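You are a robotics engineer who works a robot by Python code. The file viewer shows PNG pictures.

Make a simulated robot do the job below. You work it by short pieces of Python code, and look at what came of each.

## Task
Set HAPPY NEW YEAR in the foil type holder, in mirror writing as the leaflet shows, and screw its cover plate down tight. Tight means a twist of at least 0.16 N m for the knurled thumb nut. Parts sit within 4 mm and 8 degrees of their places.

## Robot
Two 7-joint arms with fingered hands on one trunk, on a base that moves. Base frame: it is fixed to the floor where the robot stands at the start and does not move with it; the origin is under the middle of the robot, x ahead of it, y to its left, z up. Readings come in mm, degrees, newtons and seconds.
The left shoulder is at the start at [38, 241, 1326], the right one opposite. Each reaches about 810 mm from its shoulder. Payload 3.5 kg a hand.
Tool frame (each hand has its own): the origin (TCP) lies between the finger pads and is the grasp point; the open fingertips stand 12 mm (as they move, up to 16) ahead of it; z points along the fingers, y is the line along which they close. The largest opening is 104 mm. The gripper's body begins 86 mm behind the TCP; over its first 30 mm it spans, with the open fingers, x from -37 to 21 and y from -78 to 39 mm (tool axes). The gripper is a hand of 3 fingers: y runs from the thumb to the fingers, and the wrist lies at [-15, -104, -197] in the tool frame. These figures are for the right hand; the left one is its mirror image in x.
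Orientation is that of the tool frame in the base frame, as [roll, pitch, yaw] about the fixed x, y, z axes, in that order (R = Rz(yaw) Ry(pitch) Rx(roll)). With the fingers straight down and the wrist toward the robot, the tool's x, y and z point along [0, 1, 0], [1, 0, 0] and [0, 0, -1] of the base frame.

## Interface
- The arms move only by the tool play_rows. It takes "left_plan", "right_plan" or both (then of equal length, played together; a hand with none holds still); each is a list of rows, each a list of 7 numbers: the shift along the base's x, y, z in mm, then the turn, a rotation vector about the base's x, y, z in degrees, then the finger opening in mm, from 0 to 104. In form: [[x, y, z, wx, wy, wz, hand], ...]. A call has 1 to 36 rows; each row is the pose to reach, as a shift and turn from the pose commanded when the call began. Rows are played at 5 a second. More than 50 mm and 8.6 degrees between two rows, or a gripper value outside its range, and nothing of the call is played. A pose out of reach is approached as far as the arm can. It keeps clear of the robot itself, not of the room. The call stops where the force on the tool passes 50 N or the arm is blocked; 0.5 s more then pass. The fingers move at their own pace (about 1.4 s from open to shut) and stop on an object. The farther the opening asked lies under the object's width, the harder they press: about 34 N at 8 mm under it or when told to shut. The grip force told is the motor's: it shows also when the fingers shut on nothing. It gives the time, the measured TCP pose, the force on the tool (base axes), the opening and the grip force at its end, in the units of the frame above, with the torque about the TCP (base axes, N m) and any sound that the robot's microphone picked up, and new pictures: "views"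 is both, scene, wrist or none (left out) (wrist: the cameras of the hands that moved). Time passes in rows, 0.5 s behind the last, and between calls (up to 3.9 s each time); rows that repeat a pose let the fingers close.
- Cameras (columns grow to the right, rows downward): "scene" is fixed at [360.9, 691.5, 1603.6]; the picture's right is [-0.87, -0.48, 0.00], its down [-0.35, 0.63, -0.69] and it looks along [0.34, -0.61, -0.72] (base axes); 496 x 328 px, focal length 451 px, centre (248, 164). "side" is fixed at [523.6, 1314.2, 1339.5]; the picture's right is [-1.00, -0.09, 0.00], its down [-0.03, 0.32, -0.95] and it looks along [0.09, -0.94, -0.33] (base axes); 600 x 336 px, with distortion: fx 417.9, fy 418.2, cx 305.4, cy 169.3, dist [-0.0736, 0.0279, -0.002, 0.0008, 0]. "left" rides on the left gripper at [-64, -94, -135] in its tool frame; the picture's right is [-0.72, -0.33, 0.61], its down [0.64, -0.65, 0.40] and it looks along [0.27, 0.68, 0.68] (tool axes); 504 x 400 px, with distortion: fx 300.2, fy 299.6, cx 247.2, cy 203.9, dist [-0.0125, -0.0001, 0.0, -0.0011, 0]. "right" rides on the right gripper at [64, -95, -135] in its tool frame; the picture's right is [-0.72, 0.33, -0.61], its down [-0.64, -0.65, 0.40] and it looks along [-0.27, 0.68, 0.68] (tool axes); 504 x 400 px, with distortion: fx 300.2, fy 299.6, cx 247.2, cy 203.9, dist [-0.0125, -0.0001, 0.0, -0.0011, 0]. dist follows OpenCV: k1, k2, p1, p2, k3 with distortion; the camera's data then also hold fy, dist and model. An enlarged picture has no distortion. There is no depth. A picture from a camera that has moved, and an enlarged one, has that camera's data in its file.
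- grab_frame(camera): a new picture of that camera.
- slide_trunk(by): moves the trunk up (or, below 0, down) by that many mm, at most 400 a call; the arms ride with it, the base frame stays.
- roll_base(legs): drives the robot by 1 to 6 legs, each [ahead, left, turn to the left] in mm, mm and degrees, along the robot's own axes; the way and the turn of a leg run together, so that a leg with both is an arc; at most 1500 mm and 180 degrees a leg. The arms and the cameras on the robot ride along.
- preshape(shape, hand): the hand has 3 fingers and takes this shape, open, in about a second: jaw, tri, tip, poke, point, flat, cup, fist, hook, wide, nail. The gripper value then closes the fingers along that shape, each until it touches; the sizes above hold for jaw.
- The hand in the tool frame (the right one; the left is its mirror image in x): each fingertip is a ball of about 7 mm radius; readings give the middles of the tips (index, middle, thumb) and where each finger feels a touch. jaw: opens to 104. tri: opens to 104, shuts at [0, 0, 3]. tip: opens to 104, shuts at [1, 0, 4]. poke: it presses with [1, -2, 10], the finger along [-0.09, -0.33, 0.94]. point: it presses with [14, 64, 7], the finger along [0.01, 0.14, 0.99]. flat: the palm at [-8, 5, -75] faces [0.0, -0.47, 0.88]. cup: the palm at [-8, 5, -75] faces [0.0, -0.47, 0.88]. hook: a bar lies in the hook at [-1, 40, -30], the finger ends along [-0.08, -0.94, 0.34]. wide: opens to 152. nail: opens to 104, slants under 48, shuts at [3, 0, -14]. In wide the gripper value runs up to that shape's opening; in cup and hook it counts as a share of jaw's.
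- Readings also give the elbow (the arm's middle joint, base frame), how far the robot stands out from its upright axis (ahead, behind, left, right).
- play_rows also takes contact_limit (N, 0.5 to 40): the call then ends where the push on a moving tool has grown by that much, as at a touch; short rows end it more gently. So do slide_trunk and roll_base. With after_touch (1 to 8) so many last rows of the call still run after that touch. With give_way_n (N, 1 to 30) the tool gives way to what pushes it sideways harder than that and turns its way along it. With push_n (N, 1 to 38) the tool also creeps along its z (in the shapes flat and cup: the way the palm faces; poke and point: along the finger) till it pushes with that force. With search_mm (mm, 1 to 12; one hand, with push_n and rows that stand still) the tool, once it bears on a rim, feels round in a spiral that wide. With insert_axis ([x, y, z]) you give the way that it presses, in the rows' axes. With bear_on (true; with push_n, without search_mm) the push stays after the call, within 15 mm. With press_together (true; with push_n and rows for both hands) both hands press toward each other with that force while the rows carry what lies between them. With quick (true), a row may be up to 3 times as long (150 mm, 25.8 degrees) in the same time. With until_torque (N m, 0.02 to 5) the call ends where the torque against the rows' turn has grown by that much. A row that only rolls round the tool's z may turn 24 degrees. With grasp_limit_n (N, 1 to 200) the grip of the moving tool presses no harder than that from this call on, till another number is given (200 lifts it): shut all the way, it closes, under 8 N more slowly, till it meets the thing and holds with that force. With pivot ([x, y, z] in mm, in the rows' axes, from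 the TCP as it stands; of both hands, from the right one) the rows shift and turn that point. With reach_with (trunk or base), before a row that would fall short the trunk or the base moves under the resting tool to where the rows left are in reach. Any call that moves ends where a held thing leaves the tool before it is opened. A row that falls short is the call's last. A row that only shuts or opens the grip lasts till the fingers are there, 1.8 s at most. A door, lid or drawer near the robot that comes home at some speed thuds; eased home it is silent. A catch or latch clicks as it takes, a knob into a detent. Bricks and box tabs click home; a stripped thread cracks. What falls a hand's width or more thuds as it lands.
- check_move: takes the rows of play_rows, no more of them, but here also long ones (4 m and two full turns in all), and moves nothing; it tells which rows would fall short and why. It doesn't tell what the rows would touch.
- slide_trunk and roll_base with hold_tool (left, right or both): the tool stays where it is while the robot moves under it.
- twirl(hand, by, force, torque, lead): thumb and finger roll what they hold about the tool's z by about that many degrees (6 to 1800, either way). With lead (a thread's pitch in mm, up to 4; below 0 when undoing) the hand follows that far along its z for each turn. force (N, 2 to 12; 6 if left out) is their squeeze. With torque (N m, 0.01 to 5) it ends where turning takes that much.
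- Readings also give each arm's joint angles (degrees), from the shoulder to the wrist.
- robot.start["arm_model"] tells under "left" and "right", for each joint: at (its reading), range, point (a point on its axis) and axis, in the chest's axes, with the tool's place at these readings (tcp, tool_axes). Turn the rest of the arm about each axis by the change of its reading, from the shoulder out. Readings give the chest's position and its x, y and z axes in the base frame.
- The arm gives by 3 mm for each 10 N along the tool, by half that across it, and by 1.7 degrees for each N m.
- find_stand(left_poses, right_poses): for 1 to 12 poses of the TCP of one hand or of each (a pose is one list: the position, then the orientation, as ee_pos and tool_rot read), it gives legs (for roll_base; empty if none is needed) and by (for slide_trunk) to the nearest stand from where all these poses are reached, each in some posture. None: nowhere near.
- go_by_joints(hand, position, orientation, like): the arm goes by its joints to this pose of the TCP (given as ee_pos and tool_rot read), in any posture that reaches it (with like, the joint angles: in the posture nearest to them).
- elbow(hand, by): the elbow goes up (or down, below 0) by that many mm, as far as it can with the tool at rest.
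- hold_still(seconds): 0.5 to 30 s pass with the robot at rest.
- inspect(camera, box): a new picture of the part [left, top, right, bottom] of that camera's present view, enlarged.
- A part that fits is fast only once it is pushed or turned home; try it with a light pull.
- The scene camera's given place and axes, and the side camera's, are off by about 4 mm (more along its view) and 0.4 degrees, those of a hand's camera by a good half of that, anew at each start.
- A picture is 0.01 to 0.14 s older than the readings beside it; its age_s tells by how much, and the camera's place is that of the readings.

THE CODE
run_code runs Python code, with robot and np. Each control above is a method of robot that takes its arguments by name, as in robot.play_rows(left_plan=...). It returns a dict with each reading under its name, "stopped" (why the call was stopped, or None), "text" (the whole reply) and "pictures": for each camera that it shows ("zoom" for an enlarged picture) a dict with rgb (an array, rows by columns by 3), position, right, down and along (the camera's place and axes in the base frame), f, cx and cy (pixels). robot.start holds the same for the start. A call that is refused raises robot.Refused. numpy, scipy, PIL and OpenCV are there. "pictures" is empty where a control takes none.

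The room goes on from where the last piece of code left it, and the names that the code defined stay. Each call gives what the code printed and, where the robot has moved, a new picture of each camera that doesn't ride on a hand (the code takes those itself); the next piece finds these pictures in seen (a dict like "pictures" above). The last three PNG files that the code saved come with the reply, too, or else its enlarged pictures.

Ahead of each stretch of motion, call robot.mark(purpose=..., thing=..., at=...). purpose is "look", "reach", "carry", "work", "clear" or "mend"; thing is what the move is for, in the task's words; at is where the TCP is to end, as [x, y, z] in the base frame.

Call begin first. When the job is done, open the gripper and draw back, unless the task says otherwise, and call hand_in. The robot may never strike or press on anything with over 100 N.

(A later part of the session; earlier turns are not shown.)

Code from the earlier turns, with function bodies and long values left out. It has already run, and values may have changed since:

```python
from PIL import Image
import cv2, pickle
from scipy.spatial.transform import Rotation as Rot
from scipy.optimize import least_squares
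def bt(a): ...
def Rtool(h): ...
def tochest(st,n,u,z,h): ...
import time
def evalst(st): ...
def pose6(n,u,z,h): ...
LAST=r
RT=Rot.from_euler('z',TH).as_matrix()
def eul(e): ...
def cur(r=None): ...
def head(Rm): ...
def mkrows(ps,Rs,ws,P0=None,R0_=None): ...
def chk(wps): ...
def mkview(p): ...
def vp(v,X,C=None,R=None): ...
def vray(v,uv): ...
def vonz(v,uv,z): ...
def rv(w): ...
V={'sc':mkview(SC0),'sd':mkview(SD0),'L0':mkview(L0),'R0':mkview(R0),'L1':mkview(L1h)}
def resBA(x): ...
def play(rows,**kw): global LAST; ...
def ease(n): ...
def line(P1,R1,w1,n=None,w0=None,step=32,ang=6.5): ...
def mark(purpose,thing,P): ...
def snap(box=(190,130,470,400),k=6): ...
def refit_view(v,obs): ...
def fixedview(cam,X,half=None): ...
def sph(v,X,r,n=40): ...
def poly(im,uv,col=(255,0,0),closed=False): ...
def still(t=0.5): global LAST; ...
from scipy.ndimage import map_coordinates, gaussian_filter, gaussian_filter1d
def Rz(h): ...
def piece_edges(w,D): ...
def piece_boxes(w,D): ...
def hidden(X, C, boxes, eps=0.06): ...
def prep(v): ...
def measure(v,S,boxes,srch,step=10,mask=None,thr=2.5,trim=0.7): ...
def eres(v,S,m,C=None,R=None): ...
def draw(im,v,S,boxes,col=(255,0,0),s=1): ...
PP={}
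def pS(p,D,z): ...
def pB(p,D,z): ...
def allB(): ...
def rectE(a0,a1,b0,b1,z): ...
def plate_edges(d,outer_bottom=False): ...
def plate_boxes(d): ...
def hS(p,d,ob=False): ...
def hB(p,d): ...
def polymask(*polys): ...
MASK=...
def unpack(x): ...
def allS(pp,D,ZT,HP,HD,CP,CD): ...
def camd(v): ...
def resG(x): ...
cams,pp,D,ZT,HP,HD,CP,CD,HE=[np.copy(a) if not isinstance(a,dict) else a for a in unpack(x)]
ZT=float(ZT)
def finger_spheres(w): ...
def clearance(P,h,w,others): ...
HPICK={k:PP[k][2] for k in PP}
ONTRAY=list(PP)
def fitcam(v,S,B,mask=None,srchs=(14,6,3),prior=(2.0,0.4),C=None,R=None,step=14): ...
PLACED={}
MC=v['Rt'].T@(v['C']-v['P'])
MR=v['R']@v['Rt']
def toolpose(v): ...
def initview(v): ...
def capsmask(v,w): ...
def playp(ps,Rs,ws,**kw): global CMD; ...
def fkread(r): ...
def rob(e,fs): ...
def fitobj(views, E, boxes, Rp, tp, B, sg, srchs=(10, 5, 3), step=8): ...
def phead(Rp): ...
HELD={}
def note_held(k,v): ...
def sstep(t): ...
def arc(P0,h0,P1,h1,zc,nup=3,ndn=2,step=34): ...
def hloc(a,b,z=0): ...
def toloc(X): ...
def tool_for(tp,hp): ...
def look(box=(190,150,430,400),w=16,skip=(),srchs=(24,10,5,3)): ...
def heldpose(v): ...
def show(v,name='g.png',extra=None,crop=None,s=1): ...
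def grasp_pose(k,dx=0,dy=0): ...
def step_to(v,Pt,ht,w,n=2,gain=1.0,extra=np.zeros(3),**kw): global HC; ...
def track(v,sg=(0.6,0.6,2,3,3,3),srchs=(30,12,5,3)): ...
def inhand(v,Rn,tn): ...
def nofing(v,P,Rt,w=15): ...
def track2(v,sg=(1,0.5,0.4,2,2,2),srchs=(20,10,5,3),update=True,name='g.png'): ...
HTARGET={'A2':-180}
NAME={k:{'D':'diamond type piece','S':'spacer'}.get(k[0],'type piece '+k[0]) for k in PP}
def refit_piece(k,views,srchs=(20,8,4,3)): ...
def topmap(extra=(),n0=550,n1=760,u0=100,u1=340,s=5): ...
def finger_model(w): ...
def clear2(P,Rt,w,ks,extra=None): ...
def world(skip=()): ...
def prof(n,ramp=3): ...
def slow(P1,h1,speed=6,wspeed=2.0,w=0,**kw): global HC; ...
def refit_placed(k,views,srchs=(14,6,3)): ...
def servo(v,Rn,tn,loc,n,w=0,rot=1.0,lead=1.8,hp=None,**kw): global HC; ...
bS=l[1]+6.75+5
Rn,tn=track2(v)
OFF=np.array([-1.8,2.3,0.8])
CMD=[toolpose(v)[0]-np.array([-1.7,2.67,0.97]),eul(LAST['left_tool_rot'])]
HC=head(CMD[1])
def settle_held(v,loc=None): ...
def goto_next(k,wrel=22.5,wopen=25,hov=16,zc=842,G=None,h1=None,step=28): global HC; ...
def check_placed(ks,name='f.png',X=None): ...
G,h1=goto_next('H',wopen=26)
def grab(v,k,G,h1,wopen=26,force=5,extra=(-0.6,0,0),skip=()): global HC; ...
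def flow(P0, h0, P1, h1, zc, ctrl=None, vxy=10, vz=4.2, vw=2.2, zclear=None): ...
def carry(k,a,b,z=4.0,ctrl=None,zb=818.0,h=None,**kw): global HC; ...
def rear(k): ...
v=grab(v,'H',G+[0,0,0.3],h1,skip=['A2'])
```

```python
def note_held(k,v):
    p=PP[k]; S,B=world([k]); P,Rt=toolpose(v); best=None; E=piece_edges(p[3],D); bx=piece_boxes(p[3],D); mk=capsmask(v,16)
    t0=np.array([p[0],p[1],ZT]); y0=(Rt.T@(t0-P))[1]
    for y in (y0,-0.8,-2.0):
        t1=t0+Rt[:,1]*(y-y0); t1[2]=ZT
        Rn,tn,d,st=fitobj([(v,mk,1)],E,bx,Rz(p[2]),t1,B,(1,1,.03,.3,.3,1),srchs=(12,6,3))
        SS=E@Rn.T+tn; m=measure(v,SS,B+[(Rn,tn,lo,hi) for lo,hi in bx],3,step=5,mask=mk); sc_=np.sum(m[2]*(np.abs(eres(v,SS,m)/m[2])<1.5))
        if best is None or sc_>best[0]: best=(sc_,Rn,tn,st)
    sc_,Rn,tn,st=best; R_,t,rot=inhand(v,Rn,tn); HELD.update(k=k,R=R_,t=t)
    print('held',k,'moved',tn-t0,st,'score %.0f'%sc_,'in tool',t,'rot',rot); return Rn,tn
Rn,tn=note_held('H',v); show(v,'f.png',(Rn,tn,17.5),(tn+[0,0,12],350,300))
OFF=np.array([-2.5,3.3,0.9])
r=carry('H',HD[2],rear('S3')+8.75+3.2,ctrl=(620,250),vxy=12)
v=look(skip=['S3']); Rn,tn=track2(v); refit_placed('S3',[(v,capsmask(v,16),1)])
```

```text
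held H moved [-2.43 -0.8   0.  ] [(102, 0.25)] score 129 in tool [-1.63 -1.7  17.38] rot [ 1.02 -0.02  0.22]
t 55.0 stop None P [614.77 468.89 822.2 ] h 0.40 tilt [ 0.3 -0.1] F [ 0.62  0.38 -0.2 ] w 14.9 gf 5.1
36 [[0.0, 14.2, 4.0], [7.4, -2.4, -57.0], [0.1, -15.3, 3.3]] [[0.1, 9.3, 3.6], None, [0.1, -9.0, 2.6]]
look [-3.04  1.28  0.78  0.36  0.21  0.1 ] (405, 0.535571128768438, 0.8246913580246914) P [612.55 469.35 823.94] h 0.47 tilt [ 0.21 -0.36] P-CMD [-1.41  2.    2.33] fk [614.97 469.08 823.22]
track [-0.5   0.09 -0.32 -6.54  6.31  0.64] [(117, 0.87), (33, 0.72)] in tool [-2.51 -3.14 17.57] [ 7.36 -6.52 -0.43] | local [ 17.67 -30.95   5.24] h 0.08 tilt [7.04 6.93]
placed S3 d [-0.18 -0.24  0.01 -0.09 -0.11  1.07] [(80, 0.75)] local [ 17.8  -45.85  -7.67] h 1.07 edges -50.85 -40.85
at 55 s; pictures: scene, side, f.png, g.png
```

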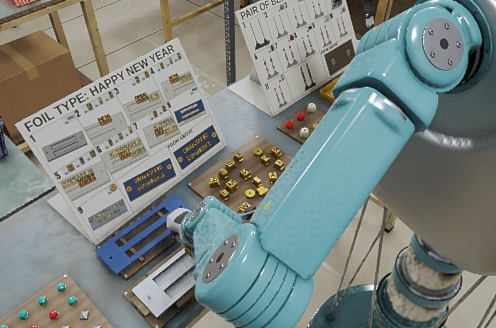

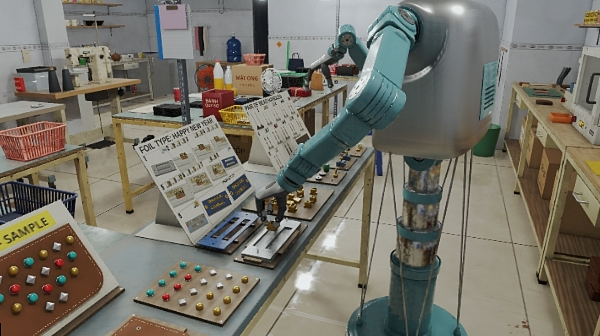

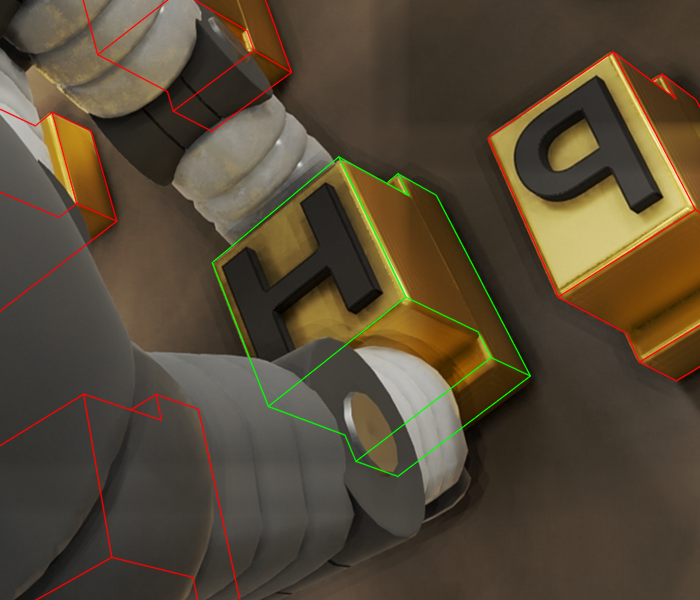

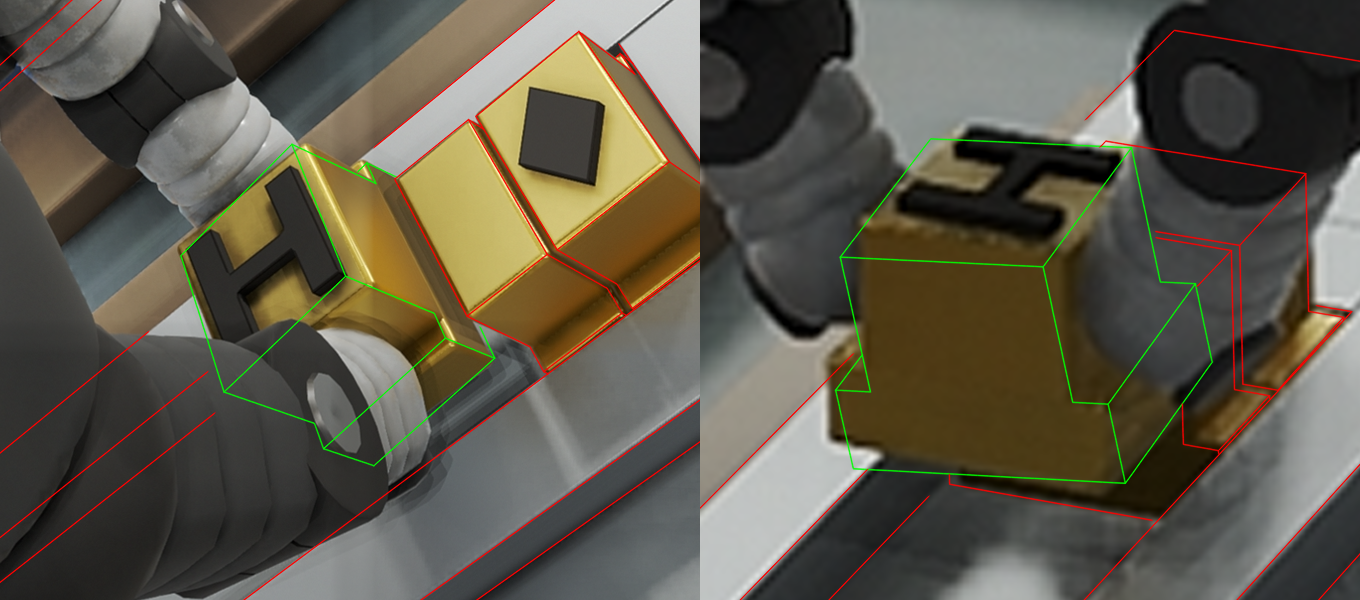

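```python
rng=np.random.default_rng(0)
def score(views,E,bx,Rn,tn,B):
    SS=E@Rn.T+tn; BB=B+[(Rn,tn,lo,hi) for lo,hi in bx]; tot=0
    for v,mk,wt in views:
        m=measure(v,SS,BB,3 if wt==1 else 2,step=5,mask=mk)
        if len(m[0]): e=eres(v,SS,m)/m[2]; tot+=np.sum(m[2]*np.exp(-(e/(1.3 if wt==1 else 0.7))**2))*(1 if wt==1 else 2)
    return tot
def nearB(B,t,r=45): return [b for b in B if np.linalg.norm((t-b[1])@b[0]-np.clip((t-b[1])@b[0],b[2],b[3]))<r]
def track2(v,sg=(1,0.6,0.4,2,2,2),N=24,update=True,name='g.png',side=True):
    k=HELD['k']; w=PP[k][3]; Rp,tp=heldpose(v); S,B=world(); P,Rt=toolpose(v); B=nearB(B,tp)
    sd=v.get('sd') or fixedview('side',tp+[0,0,12]); v['sd']=sd
    views=[(v,capsmask(v,15),1)]+([(sd,nofing(sd,P,Rt),0.5)] if side else []); E=piece_edges(w,D); bx=piece_boxes(w,D); c=np.array([0,0,14.]); res=[]
    for i in range(N):
        dr=rng.normal(size=3)*np.array([1.5,1.5,1.8])*(i>0); dt=Rt@(rng.normal(size=3)*np.array([.4,.8,.25]))*(i>0)
        R1=rv(dr)@Rp; t1=tp+Rp@c+dt-R1@c
        Rn,tn,d,st=fitobj(views,E,bx,R1,t1,B,sg,srchs=(7,4),step=9)
        dev=np.r_[(tn+Rn@c-tp-Rp@c)/np.array([1.5,1.5,1.0]),np.degrees(cv2.Rodrigues(Rn@Rp.T)[0].ravel())/3]
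        res.append((score(views,E,bx,Rn,tn,B)-1.5*dev@dev,Rn,tn))
    res.sort(key=lambda x:-x[0]); _,Rn,tn=res[0]
    Rn,tn,d,st=fitobj(views,E,bx,Rn,tn,B,sg,srchs=(4,3),step=5)
    R_,t,rot=inhand(v,Rn,tn)
    if update: HELD.update(R=R_,t=t)
    print('track',np.round([x[0] for x in res[:5]]),st,'in tool',t,rot,'| local',toloc(tn),'h %.2f'%(phead(Rn)-HP[3]),'tilt',np.degrees(Rn[:2,2]))
    if name:
        a=show(v,None,(Rn,tn,w),(tn+[0,0,8],350,300)); b=show(sd,None,(Rn,tn,w),(tn+[0,0,10],330,300),s=6)
        hh=min(a.shape[0],b.shape[0]); Image.fromarray(np.hstack([a[:hh],b[:hh]])).save(name)
    return Rn,tn
HELD.update(R=rv([1.02,0,0.2])@Rtool(0).T,t=np.array([-1.63,-1.0,17.38]))
t=time.time(); Rn,tn=track2(v); print(time.time()-t)
```

```text
track [139. 139. 137. 136. 135.] [(161, 0.51), (35, 0.54)] in tool [-1.48 -2.26 17.38] [ 2.1   0.74 -0.8 ] | local [ 18.55 -29.92   5.43] h 0.91 tilt [ 1.9  -0.34]
6.350318908691406
at 55 s; pictures: g.png
```

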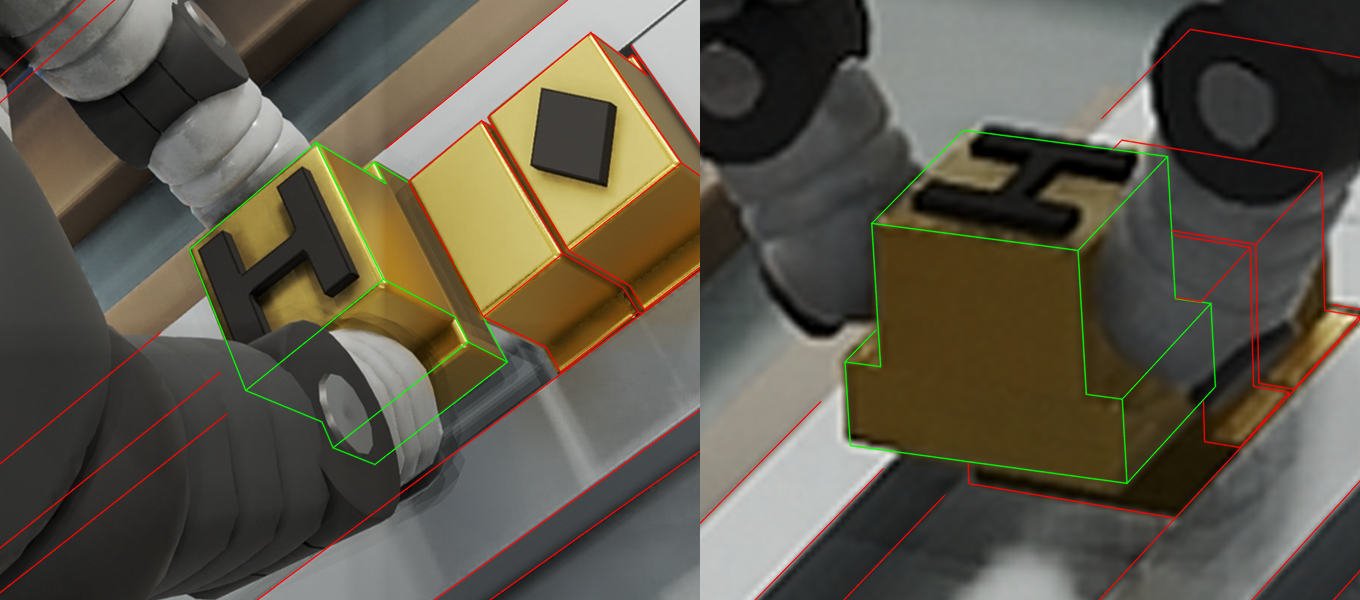

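```python
def place(v,Rn,tn,aT,bT,zin=-5.6,db=0.7,rot=0.8):
    k=HELD['k']
    for it in range(4):
        l=toloc(tn); tilt=np.degrees(np.linalg.norm(Rn[:2,2])); hd=abs((phead(Rn)-HP[3]+90)%180-90)
        if l[2]<2.2 and abs(l[0]-aT)<0.5 and -0.15<l[1]-bT<db+1.0 and hd<1.6: break
        if it==3: print('NOT ALIGNED'); return v,Rn,tn
        zt=1.3 if it==0 else min(l[2]-0.2,0.9)
        r=servo(v,Rn,tn,(aT,bT+db,max(zt,0.7)),3 if it==0 else 2,rot=rot if (it==0 or hd>1.2) else 0,contact_limit=2)
        v=look(); Rn,tn=track2(v,N=10)
        if r['stopped']: return v,Rn,tn
    r=servo(v,Rn,tn,(aT,bT,zin),4,rot=0,lead=1.2,contact_limit=2.5)
    v=look(); Rn,tn=track2(v,N=14)
    return v,Rn,tn
def playp(ps,Rs,ws,**kw):
    global CMD
    rows=mkrows(ps,Rs,ws,CMD[0],CMD[1]); fk0=fkread(LAST); r=play(rows,**kw)
    if r['stopped'] is None: CMD=[np.array(ps[-1],float),Rs[-1]]
    else:
        d=fkread(r)-fk0; pts=np.array([CMD[0]]+list(ps)); RR=[CMD[1]]+list(Rs); best=None
        for i in range(len(ps)):
            for a in np.linspace(0,1,21):
                q=pts[i]+(pts[i+1]-pts[i])*a; e=np.linalg.norm(q-CMD[0]-d)
                if best is None or e<best[0]: best=(e,q,RR[i+1] if a>.5 else RR[i])
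        CMD=[best[1],best[2]]
    return r
v,Rn,tn=place(v,Rn,tn,HD[2],rear('S3')+8.75+0.45)
```

```text
servo dP [-1.02 -0.97 -4.09] drot [-0.29 -1.52 -0.72]
t 56.1 stop None P [611.62 468.66 819.1 ] h -0.09 tilt [ 1.7 -0.2] F [-0.22  0.04  0.2 ] w 14.9 gf 5.2
look [-1.78  0.46  0.57  0.05  0.13 -0.1 ] (433, 0.6071022013349676, 0.8060046189376443) P [611.26 469.15 819.01] h -0.05 tilt [ 1.64 -0.34] P-CMD [-1.69  2.77  1.48] fk [612.87 468.63 818.28]
track [133. 133. 133. 131. 108.] [(147, 0.57), (38, 0.58)] in tool [-1.38 -2.05 17.47] [ 1.81  0.89 -0.58] | local [ 17.89 -29.99   0.36] h 0.18 tilt [ 0.17 -0.54]
servo dP [ 0.09 -1.66 -5.96] drot [-0. -0. -0.]
t 57.5 stop stopped in row 4 (left hand): the force on the tool changed by as much as was asked; the commanded pose now lies on the row's line, as far along as the tool got P [611.66 466.59 812.4 ] h -0.09 tilt [ 1.6 -0.2] F [ 0.03 -0.1   0.  ] w 14.8 gf 4.9
look [-1.39  0.18  1.18  0.1   0.06 -0.08] (413, 0.6152943072702897, 0.7820823244552058) P [610.99 468.6  813.72] h -0.07 tilt [ 1.57 -0.39] P-CMD [-2.04  3.88  1.93] fk [612.35 468.5  812.55]
track [109. 109. 106. 105. 104.] [(115, 0.58), (35, 0.52)] in tool [-1.07 -2.36 17.38] [ 2.68  1.69 -0.62] | local [ 17.29 -30.24  -4.85] h 0.23 tilt [ 1.12 -1.29]
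at 58 s; pictures: scene, side, g.png
```

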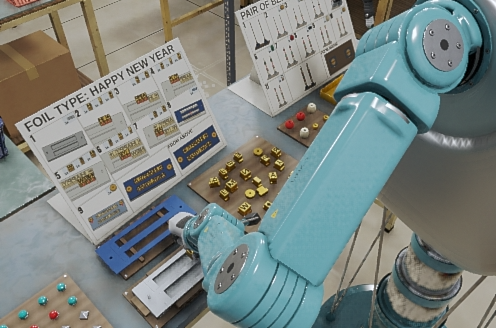

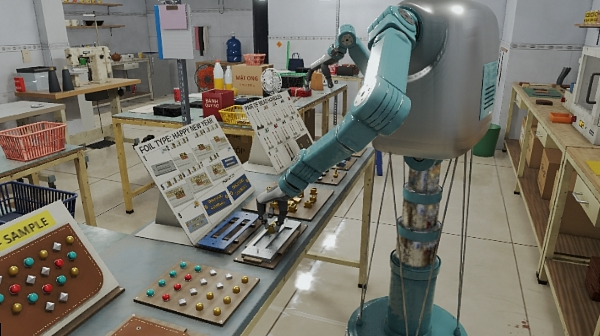

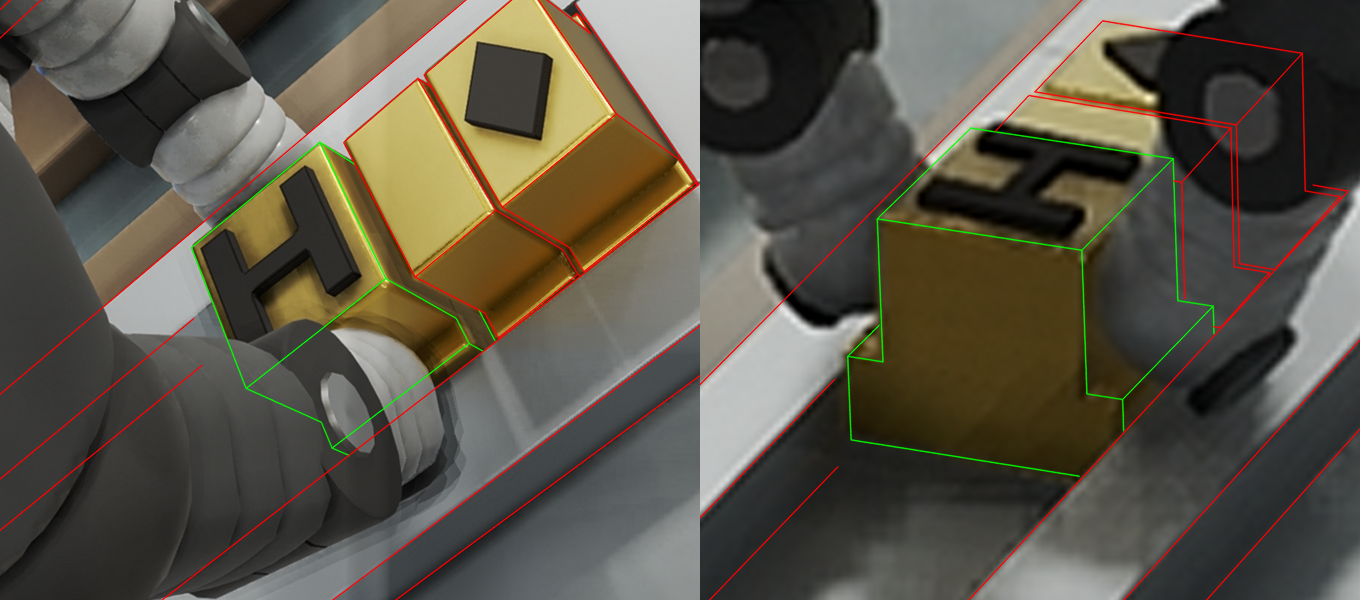

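```python
def nudge(v,Rn,tn,bT,aT,gain=1.0,extra=0.0):
    l=toloc(tn); d=Rz(HP[3])@np.array([(aT-l[0])*0.6,(bT-l[1])*gain+extra,0.2])
    r=playp([CMD[0]+d*0.6,CMD[0]+d],[CMD[1]]*2,[0,0],contact_limit=2.5)
    v=look(); Rn,tn=track2(v,N=10); return v,Rn,tn
v,Rn,tn=nudge(v,Rn,tn,-31.8,HD[2],extra=-0.3)
S_,B_=world(['A2']); 
sc=fixedview('scene',[580,219,800]); sd=fixedview('side',[580,219,800])
refit_piece('A2',[(sd,None,0.6)],srchs=(8,4,3))
show(sd,'f.png',crop=(np.array([580,219,800]),400,300),s=5);
```

```text
t 58.4 stop None P [613.   466.23 814.  ] h 0.11 tilt [ 1.5 -0.2] F [ 0.38  0.52 -0.1 ] w 14.8 gf 4.9
look [-2.34  0.29  0.62  0.08  0.1  -0.1 ] (402, 0.5699699034234555, 0.7587064676616916) P [611.09 467.01 814.26] h -0.05 tilt [ 1.62 -0.37] P-CMD [-2.36  4.15  2.27] fk [613.3  466.74 813.55]
track [105. 105. 100.  98.  97.] [(104, 0.34), (31, 0.59)] in tool [-0.99 -2.49 17.29] [ 2.72  1.86 -1.53] | local [ 17.25 -31.75  -4.22] h 1.15 tilt [ 1.12 -1.45]
A2 [-1.7  -1.39  0.    0.    0.    0.44] [(23, 0.12)] [578.29 217.68  87.71  16.5 ]
at 58 s; pictures: scene, side, g.png, f.png
```

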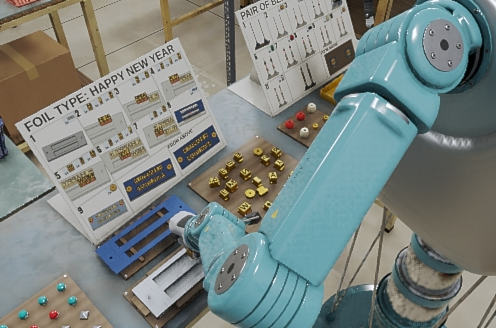

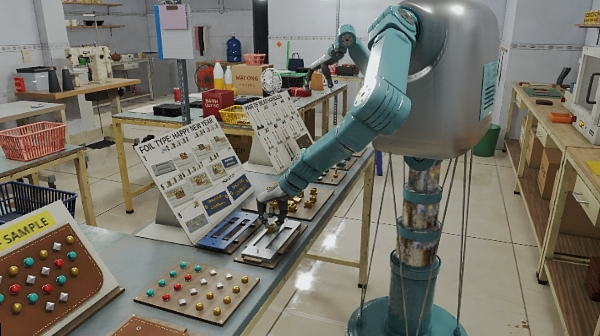

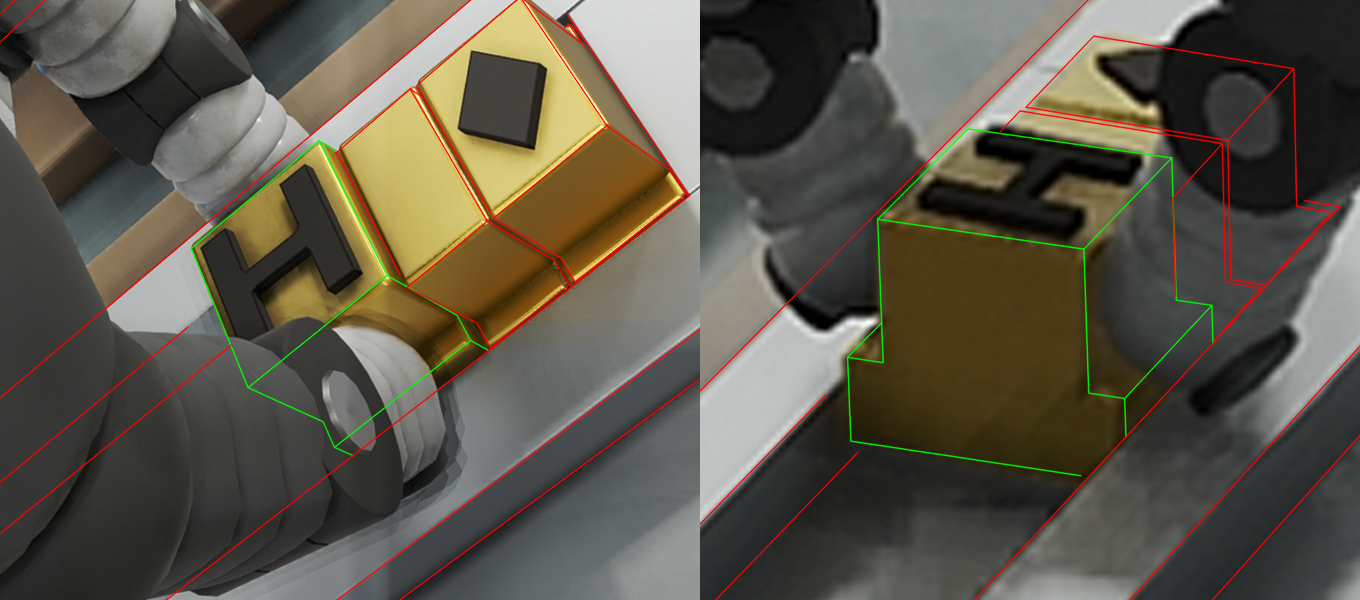

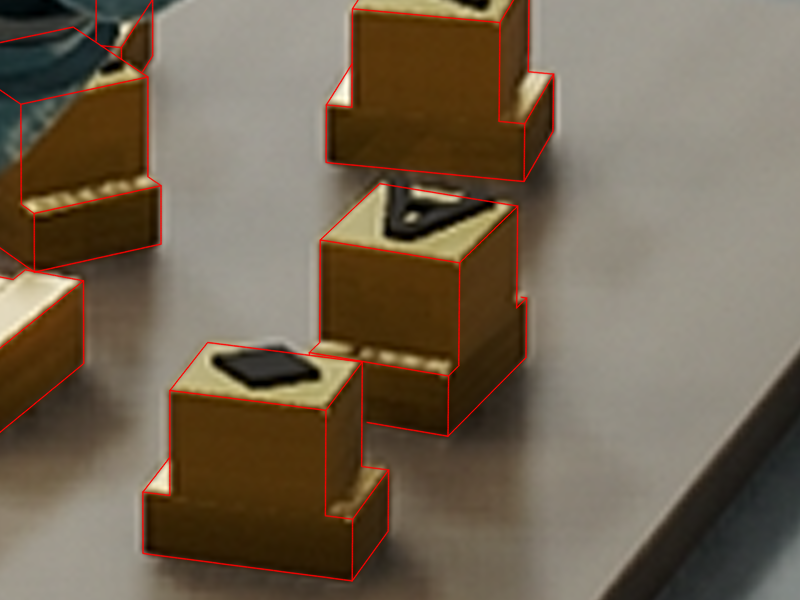

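```python
OFF=np.array([-2.3,3.6,1.7])
print(HPICK['A2']); settle_held(v)
G,h1=goto_next('A2',wopen=26)
v=look(box=(190,120,430,360),w=26,skip=['A2']); refit_piece('A2',[(v,capsmask(v,26),1)],srchs=(12,6,3)); G,h1=grasp_pose('A2'); print(G,h1)
show(v,crop=(G,500,450)); check_placed(['H']);
```

```text
-92.28724366368539
t 59.7 stop None P [611.88 465.41 812.3 ] h -0.10 tilt [ 1.6 -0.1] F [0.29 0.08 0.5 ] w 20.9 gf 0.2
t 64.2 stop None P [578.96 214.71 823.4 ] h -92.20 tilt [ 0.1 -0. ] F [-0.64 -0.69 -0.2 ] w 23.8 gf 0.0
look [ 1.03  1.68 -1.67  0.56 -0.07  0.18] (46, 0.5277112374823751, 0.782608695652174) P [579.98 214.14 823.55] h -92.47 tilt [-0.07 -0.56] P-CMD [-0.56  1.36  1.44] fk [579.41 213.94 824.35]
A2 [-0.51  0.35 -0.    0.   -0.   -0.44] [(60, 0.34)] [577.78 218.03  87.27  16.5 ]
[577.72 216.73 807.81] -92.72607422757706
at 64 s; pictures: scene, side, g.png, f.png
```

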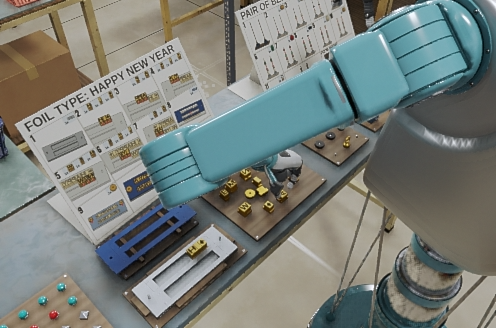

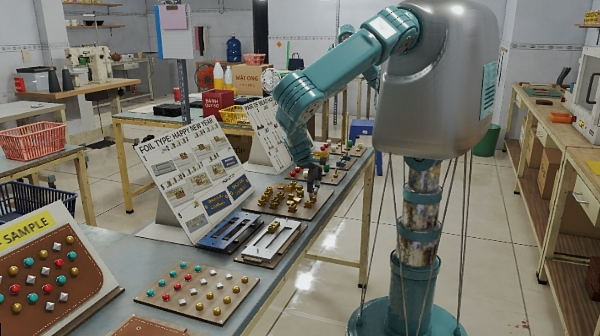

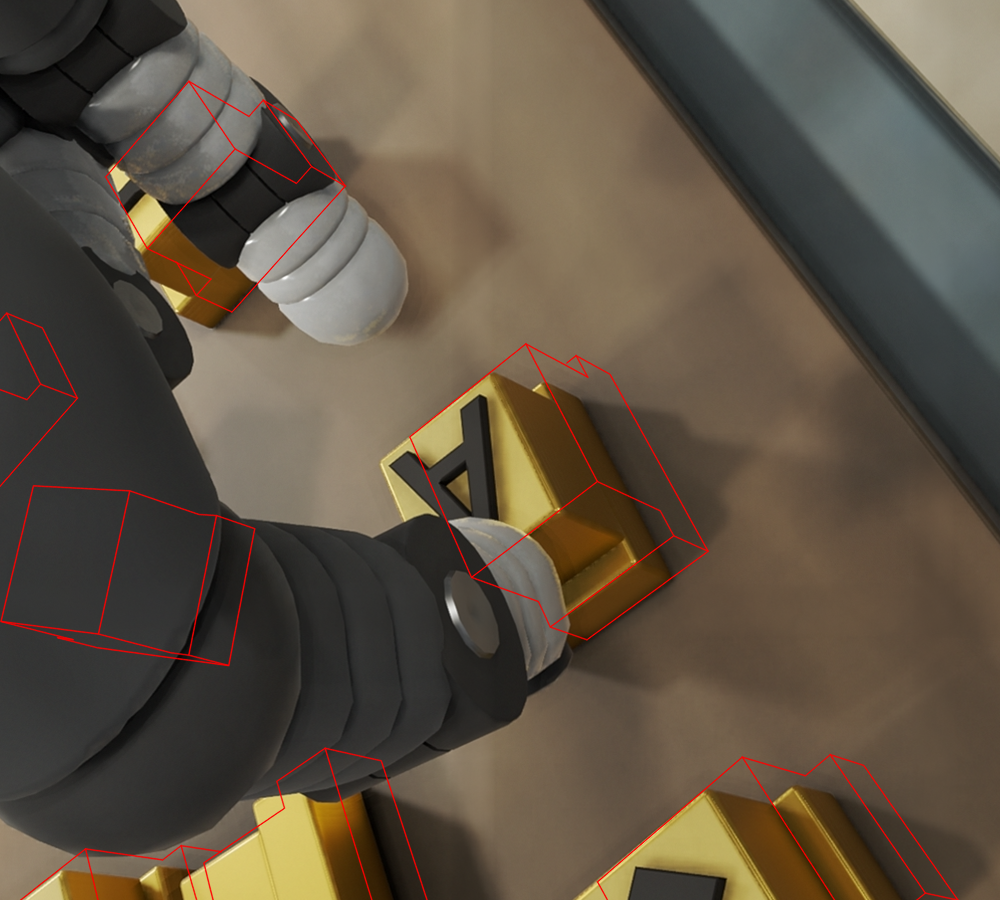

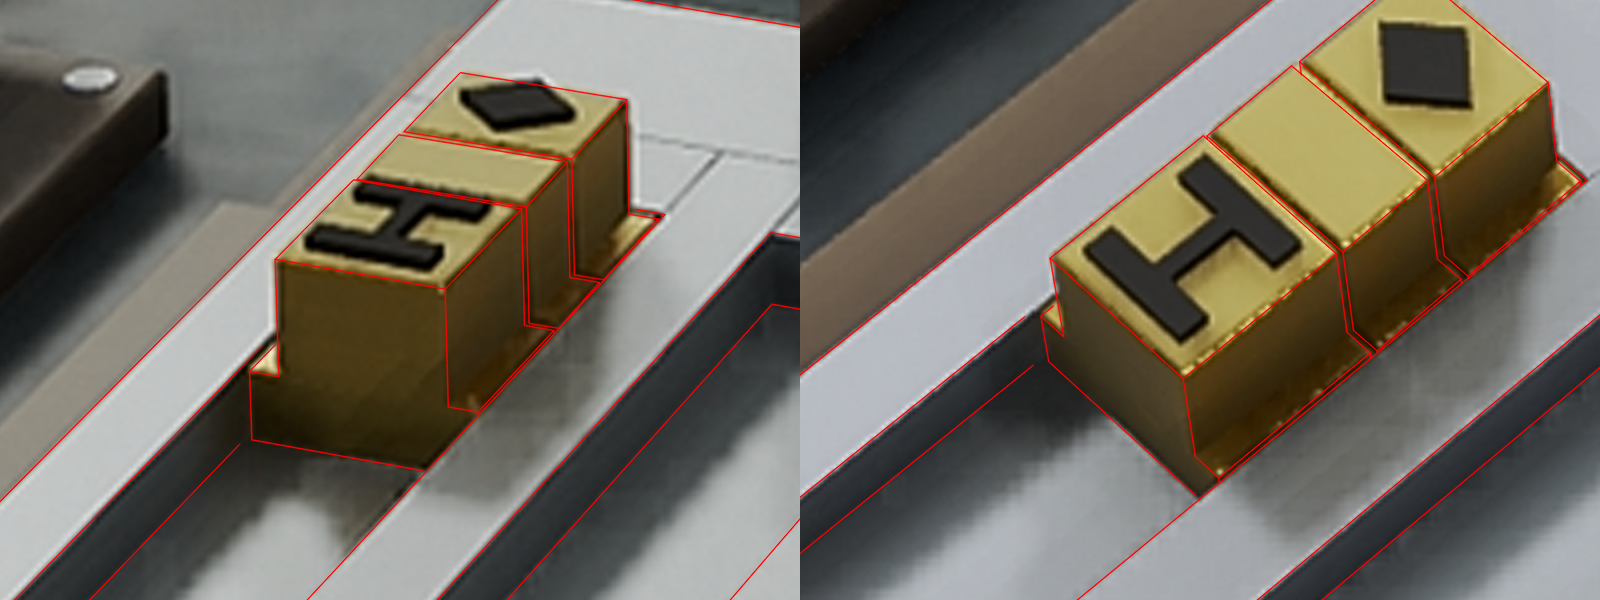

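```python
TP=np.array([658.2,218.1,ZT,0.33]); TD=np.array([116.3,123.8])
def trayS(TP,TD): return np.array(rectE(-TD[0],TD[0],-TD[1],TD[1],0),float)@Rz(TP[3]).T+TP[:3]
x=np.r_[TP[:2],TP[3],TD]
for sr in (8,4,3):
    St=trayS(np.r_[x[:2],ZT,x[2]],x[3:]); ms={k:measure(V[k],St,allB(),sr,mask=MASK.get(k)) for k in ['sc','L0','R0','L1','L2']}
    x=least_squares(lambda x:np.concatenate([rob(eres(V[k],trayS(np.r_[x[:2],ZT,x[2]],x[3:]),m),1.5) for k,m in ms.items()]),x).x
TP=np.r_[x[:2],ZT,x[2]]; TD=x[3:]; print(TP,TD)
_world1=world
def world(skip=()):
    S,B=_world1(skip); T=trayS(TP,TD); T=np.vstack([np.stack([A+(B_-A)*i/4,A+(B_-A)*(i+1)/4])[None] for A,B_ in T for i in range(4)])
    return np.vstack([S,T]),B
def coarse(v,S,B,mask,rad=56):
    im=prep(v); H,W=im.shape[:2]
    g=gaussian_filter(im,(1.2,1.2,0)); gx=np.gradient(g,axis=1); gy=np.gradient(g,axis=0); X=[];TT=[]
    for A,B_ in S:
        if ((np.array([A,B_])-v['C'])@v['R'][2]).min()<20: continue
        a,b=vp(v,A),vp(v,B_); Lp=np.linalg.norm(b-a)
        if Lp<15: continue
        n=int(min(25,max(1,Lp//16))); X.append(A+(B_-A)*((np.arange(n)+.5)/n)[:,None]); TT+=[(b-a)/Lp]*n
    X=np.vstack(X); TT=np.array(TT); U=vp(v,X); m=rad+3
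    ok=(U[:,0]>m)&(U[:,0]<W-m)&(U[:,1]>m)&(U[:,1]<H-m); X,TT,U=X[ok],TT[ok],U[ok]
    ok=~hidden(X,v['C'],B)&~mask(X,U); X,TT,U=X[ok],TT[ok],U[ok]
    dep=(X-v['C'])@v['R'][2]; d0=170.; best=(-1,0,0)
    for dx in range(-rad,rad+1,2):
        for dy in range(-rad,rad+1,2):
            ix=np.clip((U[:,0]+dx*d0/dep).astype(int),0,W-1); iy=np.clip((U[:,1]+dy*d0/dep).astype(int),0,H-1)
            s=np.minimum(np.linalg.norm(-gx[iy,ix]*TT[:,1:2]+gy[iy,ix]*TT[:,0:1],axis=1),8).sum()
            if s>best[0]: best=(s,dx,dy)
    v['C']=v['C']-(best[1]*v['R'][0]+best[2]*v['R'][1])*d0/v['f']; return best[1:]
def look(box=(190,130,460,400),w=16,skip=(),v=None):
    v=snap(box) if v is None else v; Pk=fkread(LAST); v['C']=Pk+np.array([-1,0,0.7])+CMD[1]@MC; v['R']=MR@CMD[1].T@rv([0.25,0,0])
    S,B=world(skip)
    if HELD:
        P,Rt=toolpose(v); B=B+[(Rt@HELD['R'],P+Rt@HELD['t'],lo-1.2,hi+1.2) for lo,hi in piece_boxes(PP[HELD['k']][3],D)]
    C0=v['C'].copy(); sh=coarse(v,S,B,capsmask(v,w))
    if HELD: B=B[:-2]+[(R_,t+v['C']-C0,lo,hi) for R_,t,lo,hi in B[-2:]]
    st=fitcam(v,S,B,mask=capsmask(v,w),srchs=(12,6,3),prior=(1.0,0.2)); P,Rt=toolpose(v)
    print('look',sh,st[0],st[1],'%.2f %.2f'%st[2:],'P',P,'h %.2f'%head(Rt),'tilt',np.degrees(Rt[:2,2]),'P-CMD',P-CMD[0],'P-fk',P-Pk)
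    return v
PP['A2'][:3]=[578.3,217.7,87.7]; HPICK['A2']=87.7-180
v=look(w=26); refit_piece('A2',[(v,capsmask(v,26),1)],srchs=(12,6,3)); G,h1=grasp_pose('A2'); print(G,h1)
show(v);
```

```text
[657.83 218.31 789.51   0.39] [116.81 124.46]
look (-34, 8) [ 0.4   0.16  2.16 -0.03 -0.44 -0.11] 357 0.58 0.75 P [575.15 214.4  825.38] h -92.17 tilt [-0.44 -0.22] P-CMD [-5.39  1.61  3.27] P-fk [-4.26  0.45  1.03]
A2 [-0.2  -0.7   0.01  0.    0.07 -0.39] [(102, 0.9)] [578.09 217.01  87.31  16.5 ]
[578.03 215.71 807.81] -92.69427482674651
at 64 s; pictures: g.png
```

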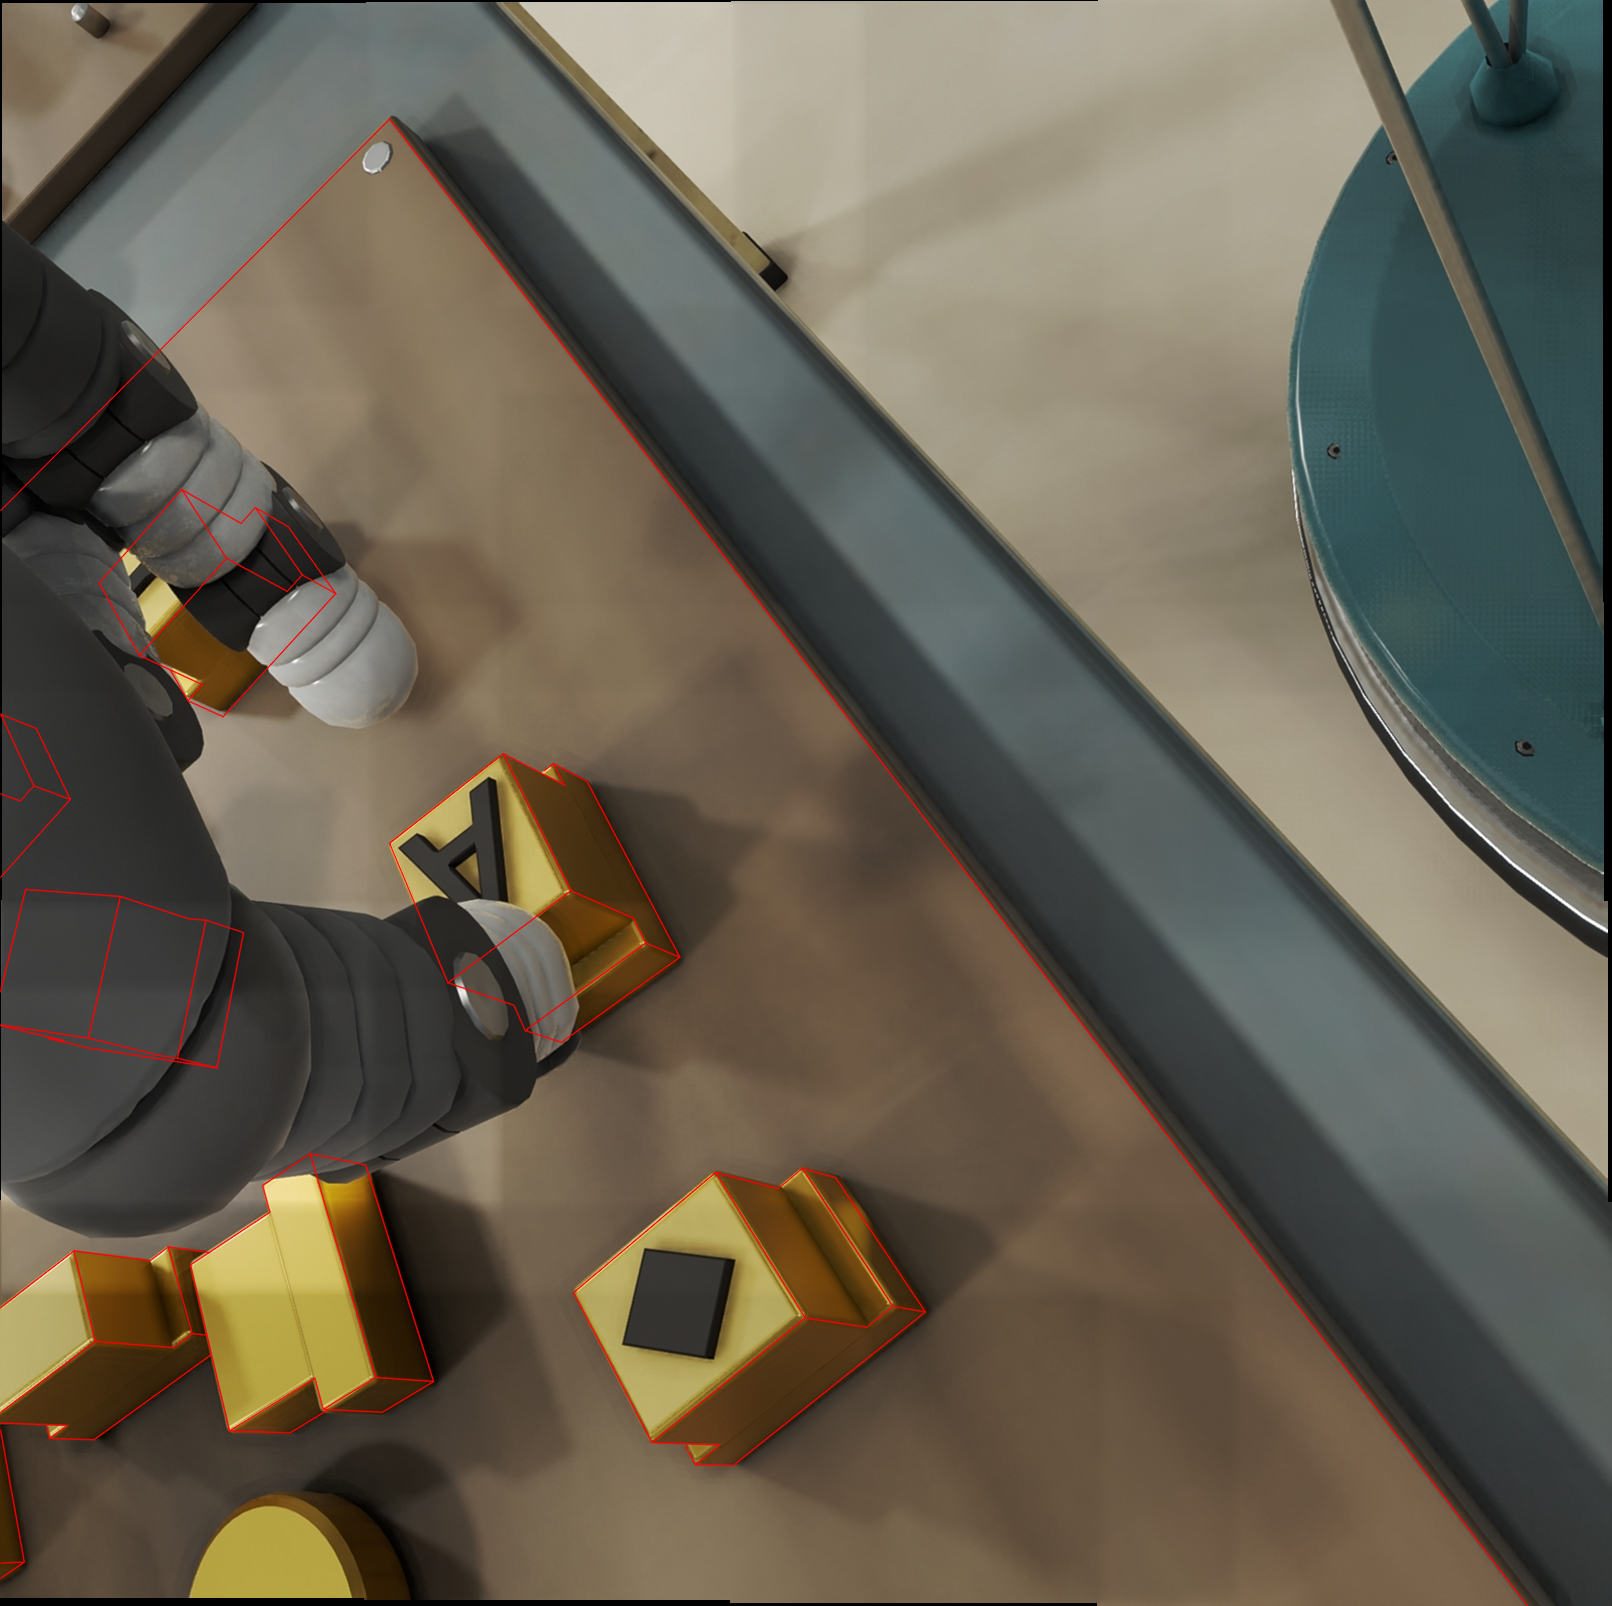

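```python
EV=np.array([1.85,-0.85,0]); OFF0=np.array([-2.4,2.9,2.0])
def offh(h): return OFF0+Rz(h)@EV-EV
def look(box=(190,130,460,400),w=16,skip=(),v=None):
    v=snap(box) if v is None else v; Pk=fkread(LAST); hh=head(CMD[1])
    v['C']=(Pk+cur()[0])/2+np.array([-1.1,0.2,0.9])+Rz(hh)@EV-EV+CMD[1]@MC; v['R']=MR@CMD[1].T@rv([0.25,0,0])
    S,B=world(skip)
    if HELD:
        P,Rt=toolpose(v); B=B+[(Rt@HELD['R'],P+Rt@HELD['t'],lo-1.2,hi+1.2) for lo,hi in piece_boxes(PP[HELD['k']][3],D)]
    C0=v['C'].copy(); sh=coarse(v,S,B,capsmask(v,w),rad=44)
    if HELD: B=B[:-2]+[(R_,t+v['C']-C0,lo,hi) for R_,t,lo,hi in B[-2:]]
    st=fitcam(v,S,B,mask=capsmask(v,w),srchs=(12,6,3),prior=(1.0,0.2)); P,Rt=toolpose(v)
    print('look',sh,st[0],st[1],'%.2f %.2f'%st[2:],'P',P,'h %.2f'%head(Rt),'tilt',np.degrees(Rt[:2,2]),'P-CMD',P-CMD[0],'P-fk',P-Pk)
    return v
def grab(v,k,G,h1,wopen=26,force=5,extra=(0,0,0),skip=(),two=False):
    global HC
    P,Rt=toolpose(v); dP=G-P+np.array(extra); dh=(h1-head(Rt)+180)%360-180
    t=prof(4,2); ps=[CMD[0]+dP*np.array([min(1,a*2),min(1,a*2),a]) for a in t]; Rs=[Rz(dh*min(1,a*2))@CMD[1] for a in t]
    if two:
        r=playp(ps,Rs,[wopen]*4,contact_limit=3); v=look(w=wopen,skip=skip); P,Rt=toolpose(v); d=G-P; print('residual',d)
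        if r['stopped']: show(v,'f.png',crop=(G,400,400)); return None
        p=CMD[0]+d*np.array([1,1,0.8]); r=playp([p]*3,[CMD[1]]*3,[wopen,0,0],grasp_limit_n=force)
    else:
        r=playp(ps+[ps[-1]]*3,Rs+[Rs[-1]]*3,[wopen]*5+[0,0],grasp_limit_n=force)
    HC=HC+((head(CMD[1])-HC+180)%360-180)
    print(r['left_fingertips'],r.get('left_touch'))
    v=look(w=16,skip=[k]+list(skip)); Rn,tn=note_held(k,v); ONTRAY.remove(k)
    show(v,'f.png',(Rn,tn,PP[k][3]),(tn+[0,0,12],350,300))
    return v
GY=-1.6; GZ=18.4
G,h1=grasp_pose('A2'); v=grab(v,'A2',G,h1)
P0,R0c=CMD
ch=flow(CMD[0],HC,hloc(HD[2],-11.5,21.5)+[-2,0,0]-offh(-180),-179.7,834,vxy=12,vw=2.8)
print([len(c) for c in ch])
allp=np.vstack(ch)[3::3]; allp=np.vstack([allp,ch[-1][-1]-[0,3,10,0]])
print(robot.check_move(left_plan=mkrows([c[:3] for c in allp],[Rtool(c[3]) for c in allp],[0]*len(allp),P0,R0c))['text'])
```

```text
t 66.7 stop None P [581.76 216.61 806.4 ] h -92.60 tilt [ 0.2  -0.01] F [-0.07 -0.12  0.1 ] w 13.7 gf 4.7
[[-0.3, 13.0, 4.4], [8.9, -3.0, -52.4], [-0.4, -15.7, 2.5]] [[-0.1, 8.6, 3.2], None, [0.4, -9.9, 3.1]]
look (-6, -20) [ 0.59 -0.25  1.74 -0.15 -0.49 -0.21] 297 0.40 0.74 P [579.07 216.4  807.77] h -92.60 tilt [-0.49 -0.1 ] P-CMD [-4.34  2.61  3.14] P-fk [-3.69  0.98  0.95]
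held A2 moved [-0.27  1.18  0.01] [(96, 0.96)] score 91 in tool [-1.16 -1.77 18.26] rot [ 0.29 -1.35  1.86]
[23, 23]
every row is in reach
left fingertips at the last pose, as now bent (base frame): [[705.0, 306.0, 809.0], [719.0, 293.0, 867.0], [733.0, 299.0, 809.0]]
at 67 s; pictures: scene, side, f.png
```

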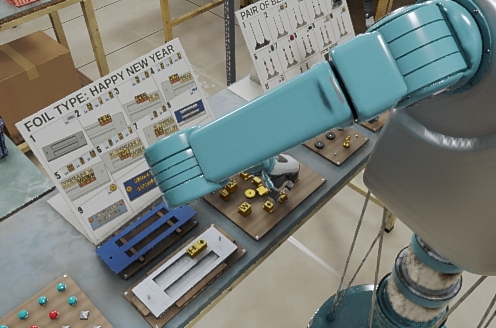

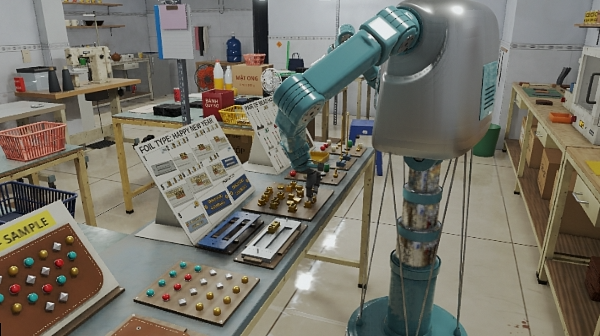

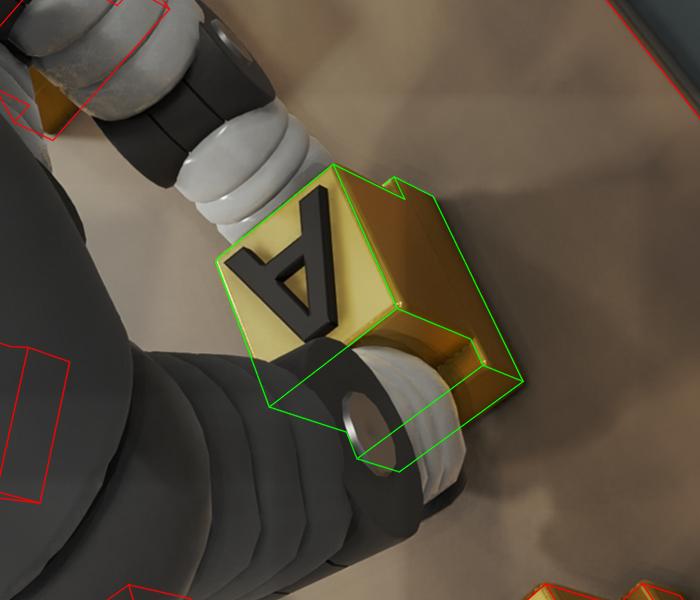

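```python
OFF=offh(-180)+[0.5,0,0.8]
r=carry('A2',HD[2],rear('H')+8.25+5,z=6,vxy=11,vw=2.5)
v=look(); Rn,tn=track2(v); show(v,'f.png',(Rn,tn,16.5));
```

```text
t 72.0 stop None P [595.29 332.72 834.3 ] h -129.70 tilt [-0.11 -0.29] F [ 0.47  0.96 -0.4 ] w 13.8 gf 5.1
24 [[-0.3, 13.0, 4.4], [9.1, -1.1, -56.8], [-1.2, -16.0, 3.7]] [[-0.9, 7.9, 3.7], None, [-0.8, -10.1, 3.1]]
t 77.1 stop None P [611.16 482.93 825.7 ] h -177.90 tilt [-0.41  0.39] F [-0.1  -0.03 -1.  ] w 14.3 gf 4.9
24 [[-0.3, 13.0, 4.4], [9.1, -1.1, -56.8], [0.4, -16.3, 2.0]] [[-0.6, 8.6, 4.4], None, [-0.5, -9.9, 4.1]]
look (-10, 0) [ 1.28 -0.58 -0.1  -0.35 -0.41 -0.19] 285 0.66 0.86 P [607.13 484.46 826.48] h -177.61 tilt [-0.41  0.1 ] P-CMD [-6.42  2.38  3.89] P-fk [-3.95  2.25  0.69]
track [162. 161. 156. 155. 155.] [(165, 0.31), (44, 0.41)] in tool [-1.75 -3.   16.9 ] [ 3.28 -0.53  0.07] | local [ 18.22 -11.3    8.43] h 1.95 tilt [-2.84 -0.76]
at 77 s; pictures: scene, side, g.png, f.png
```

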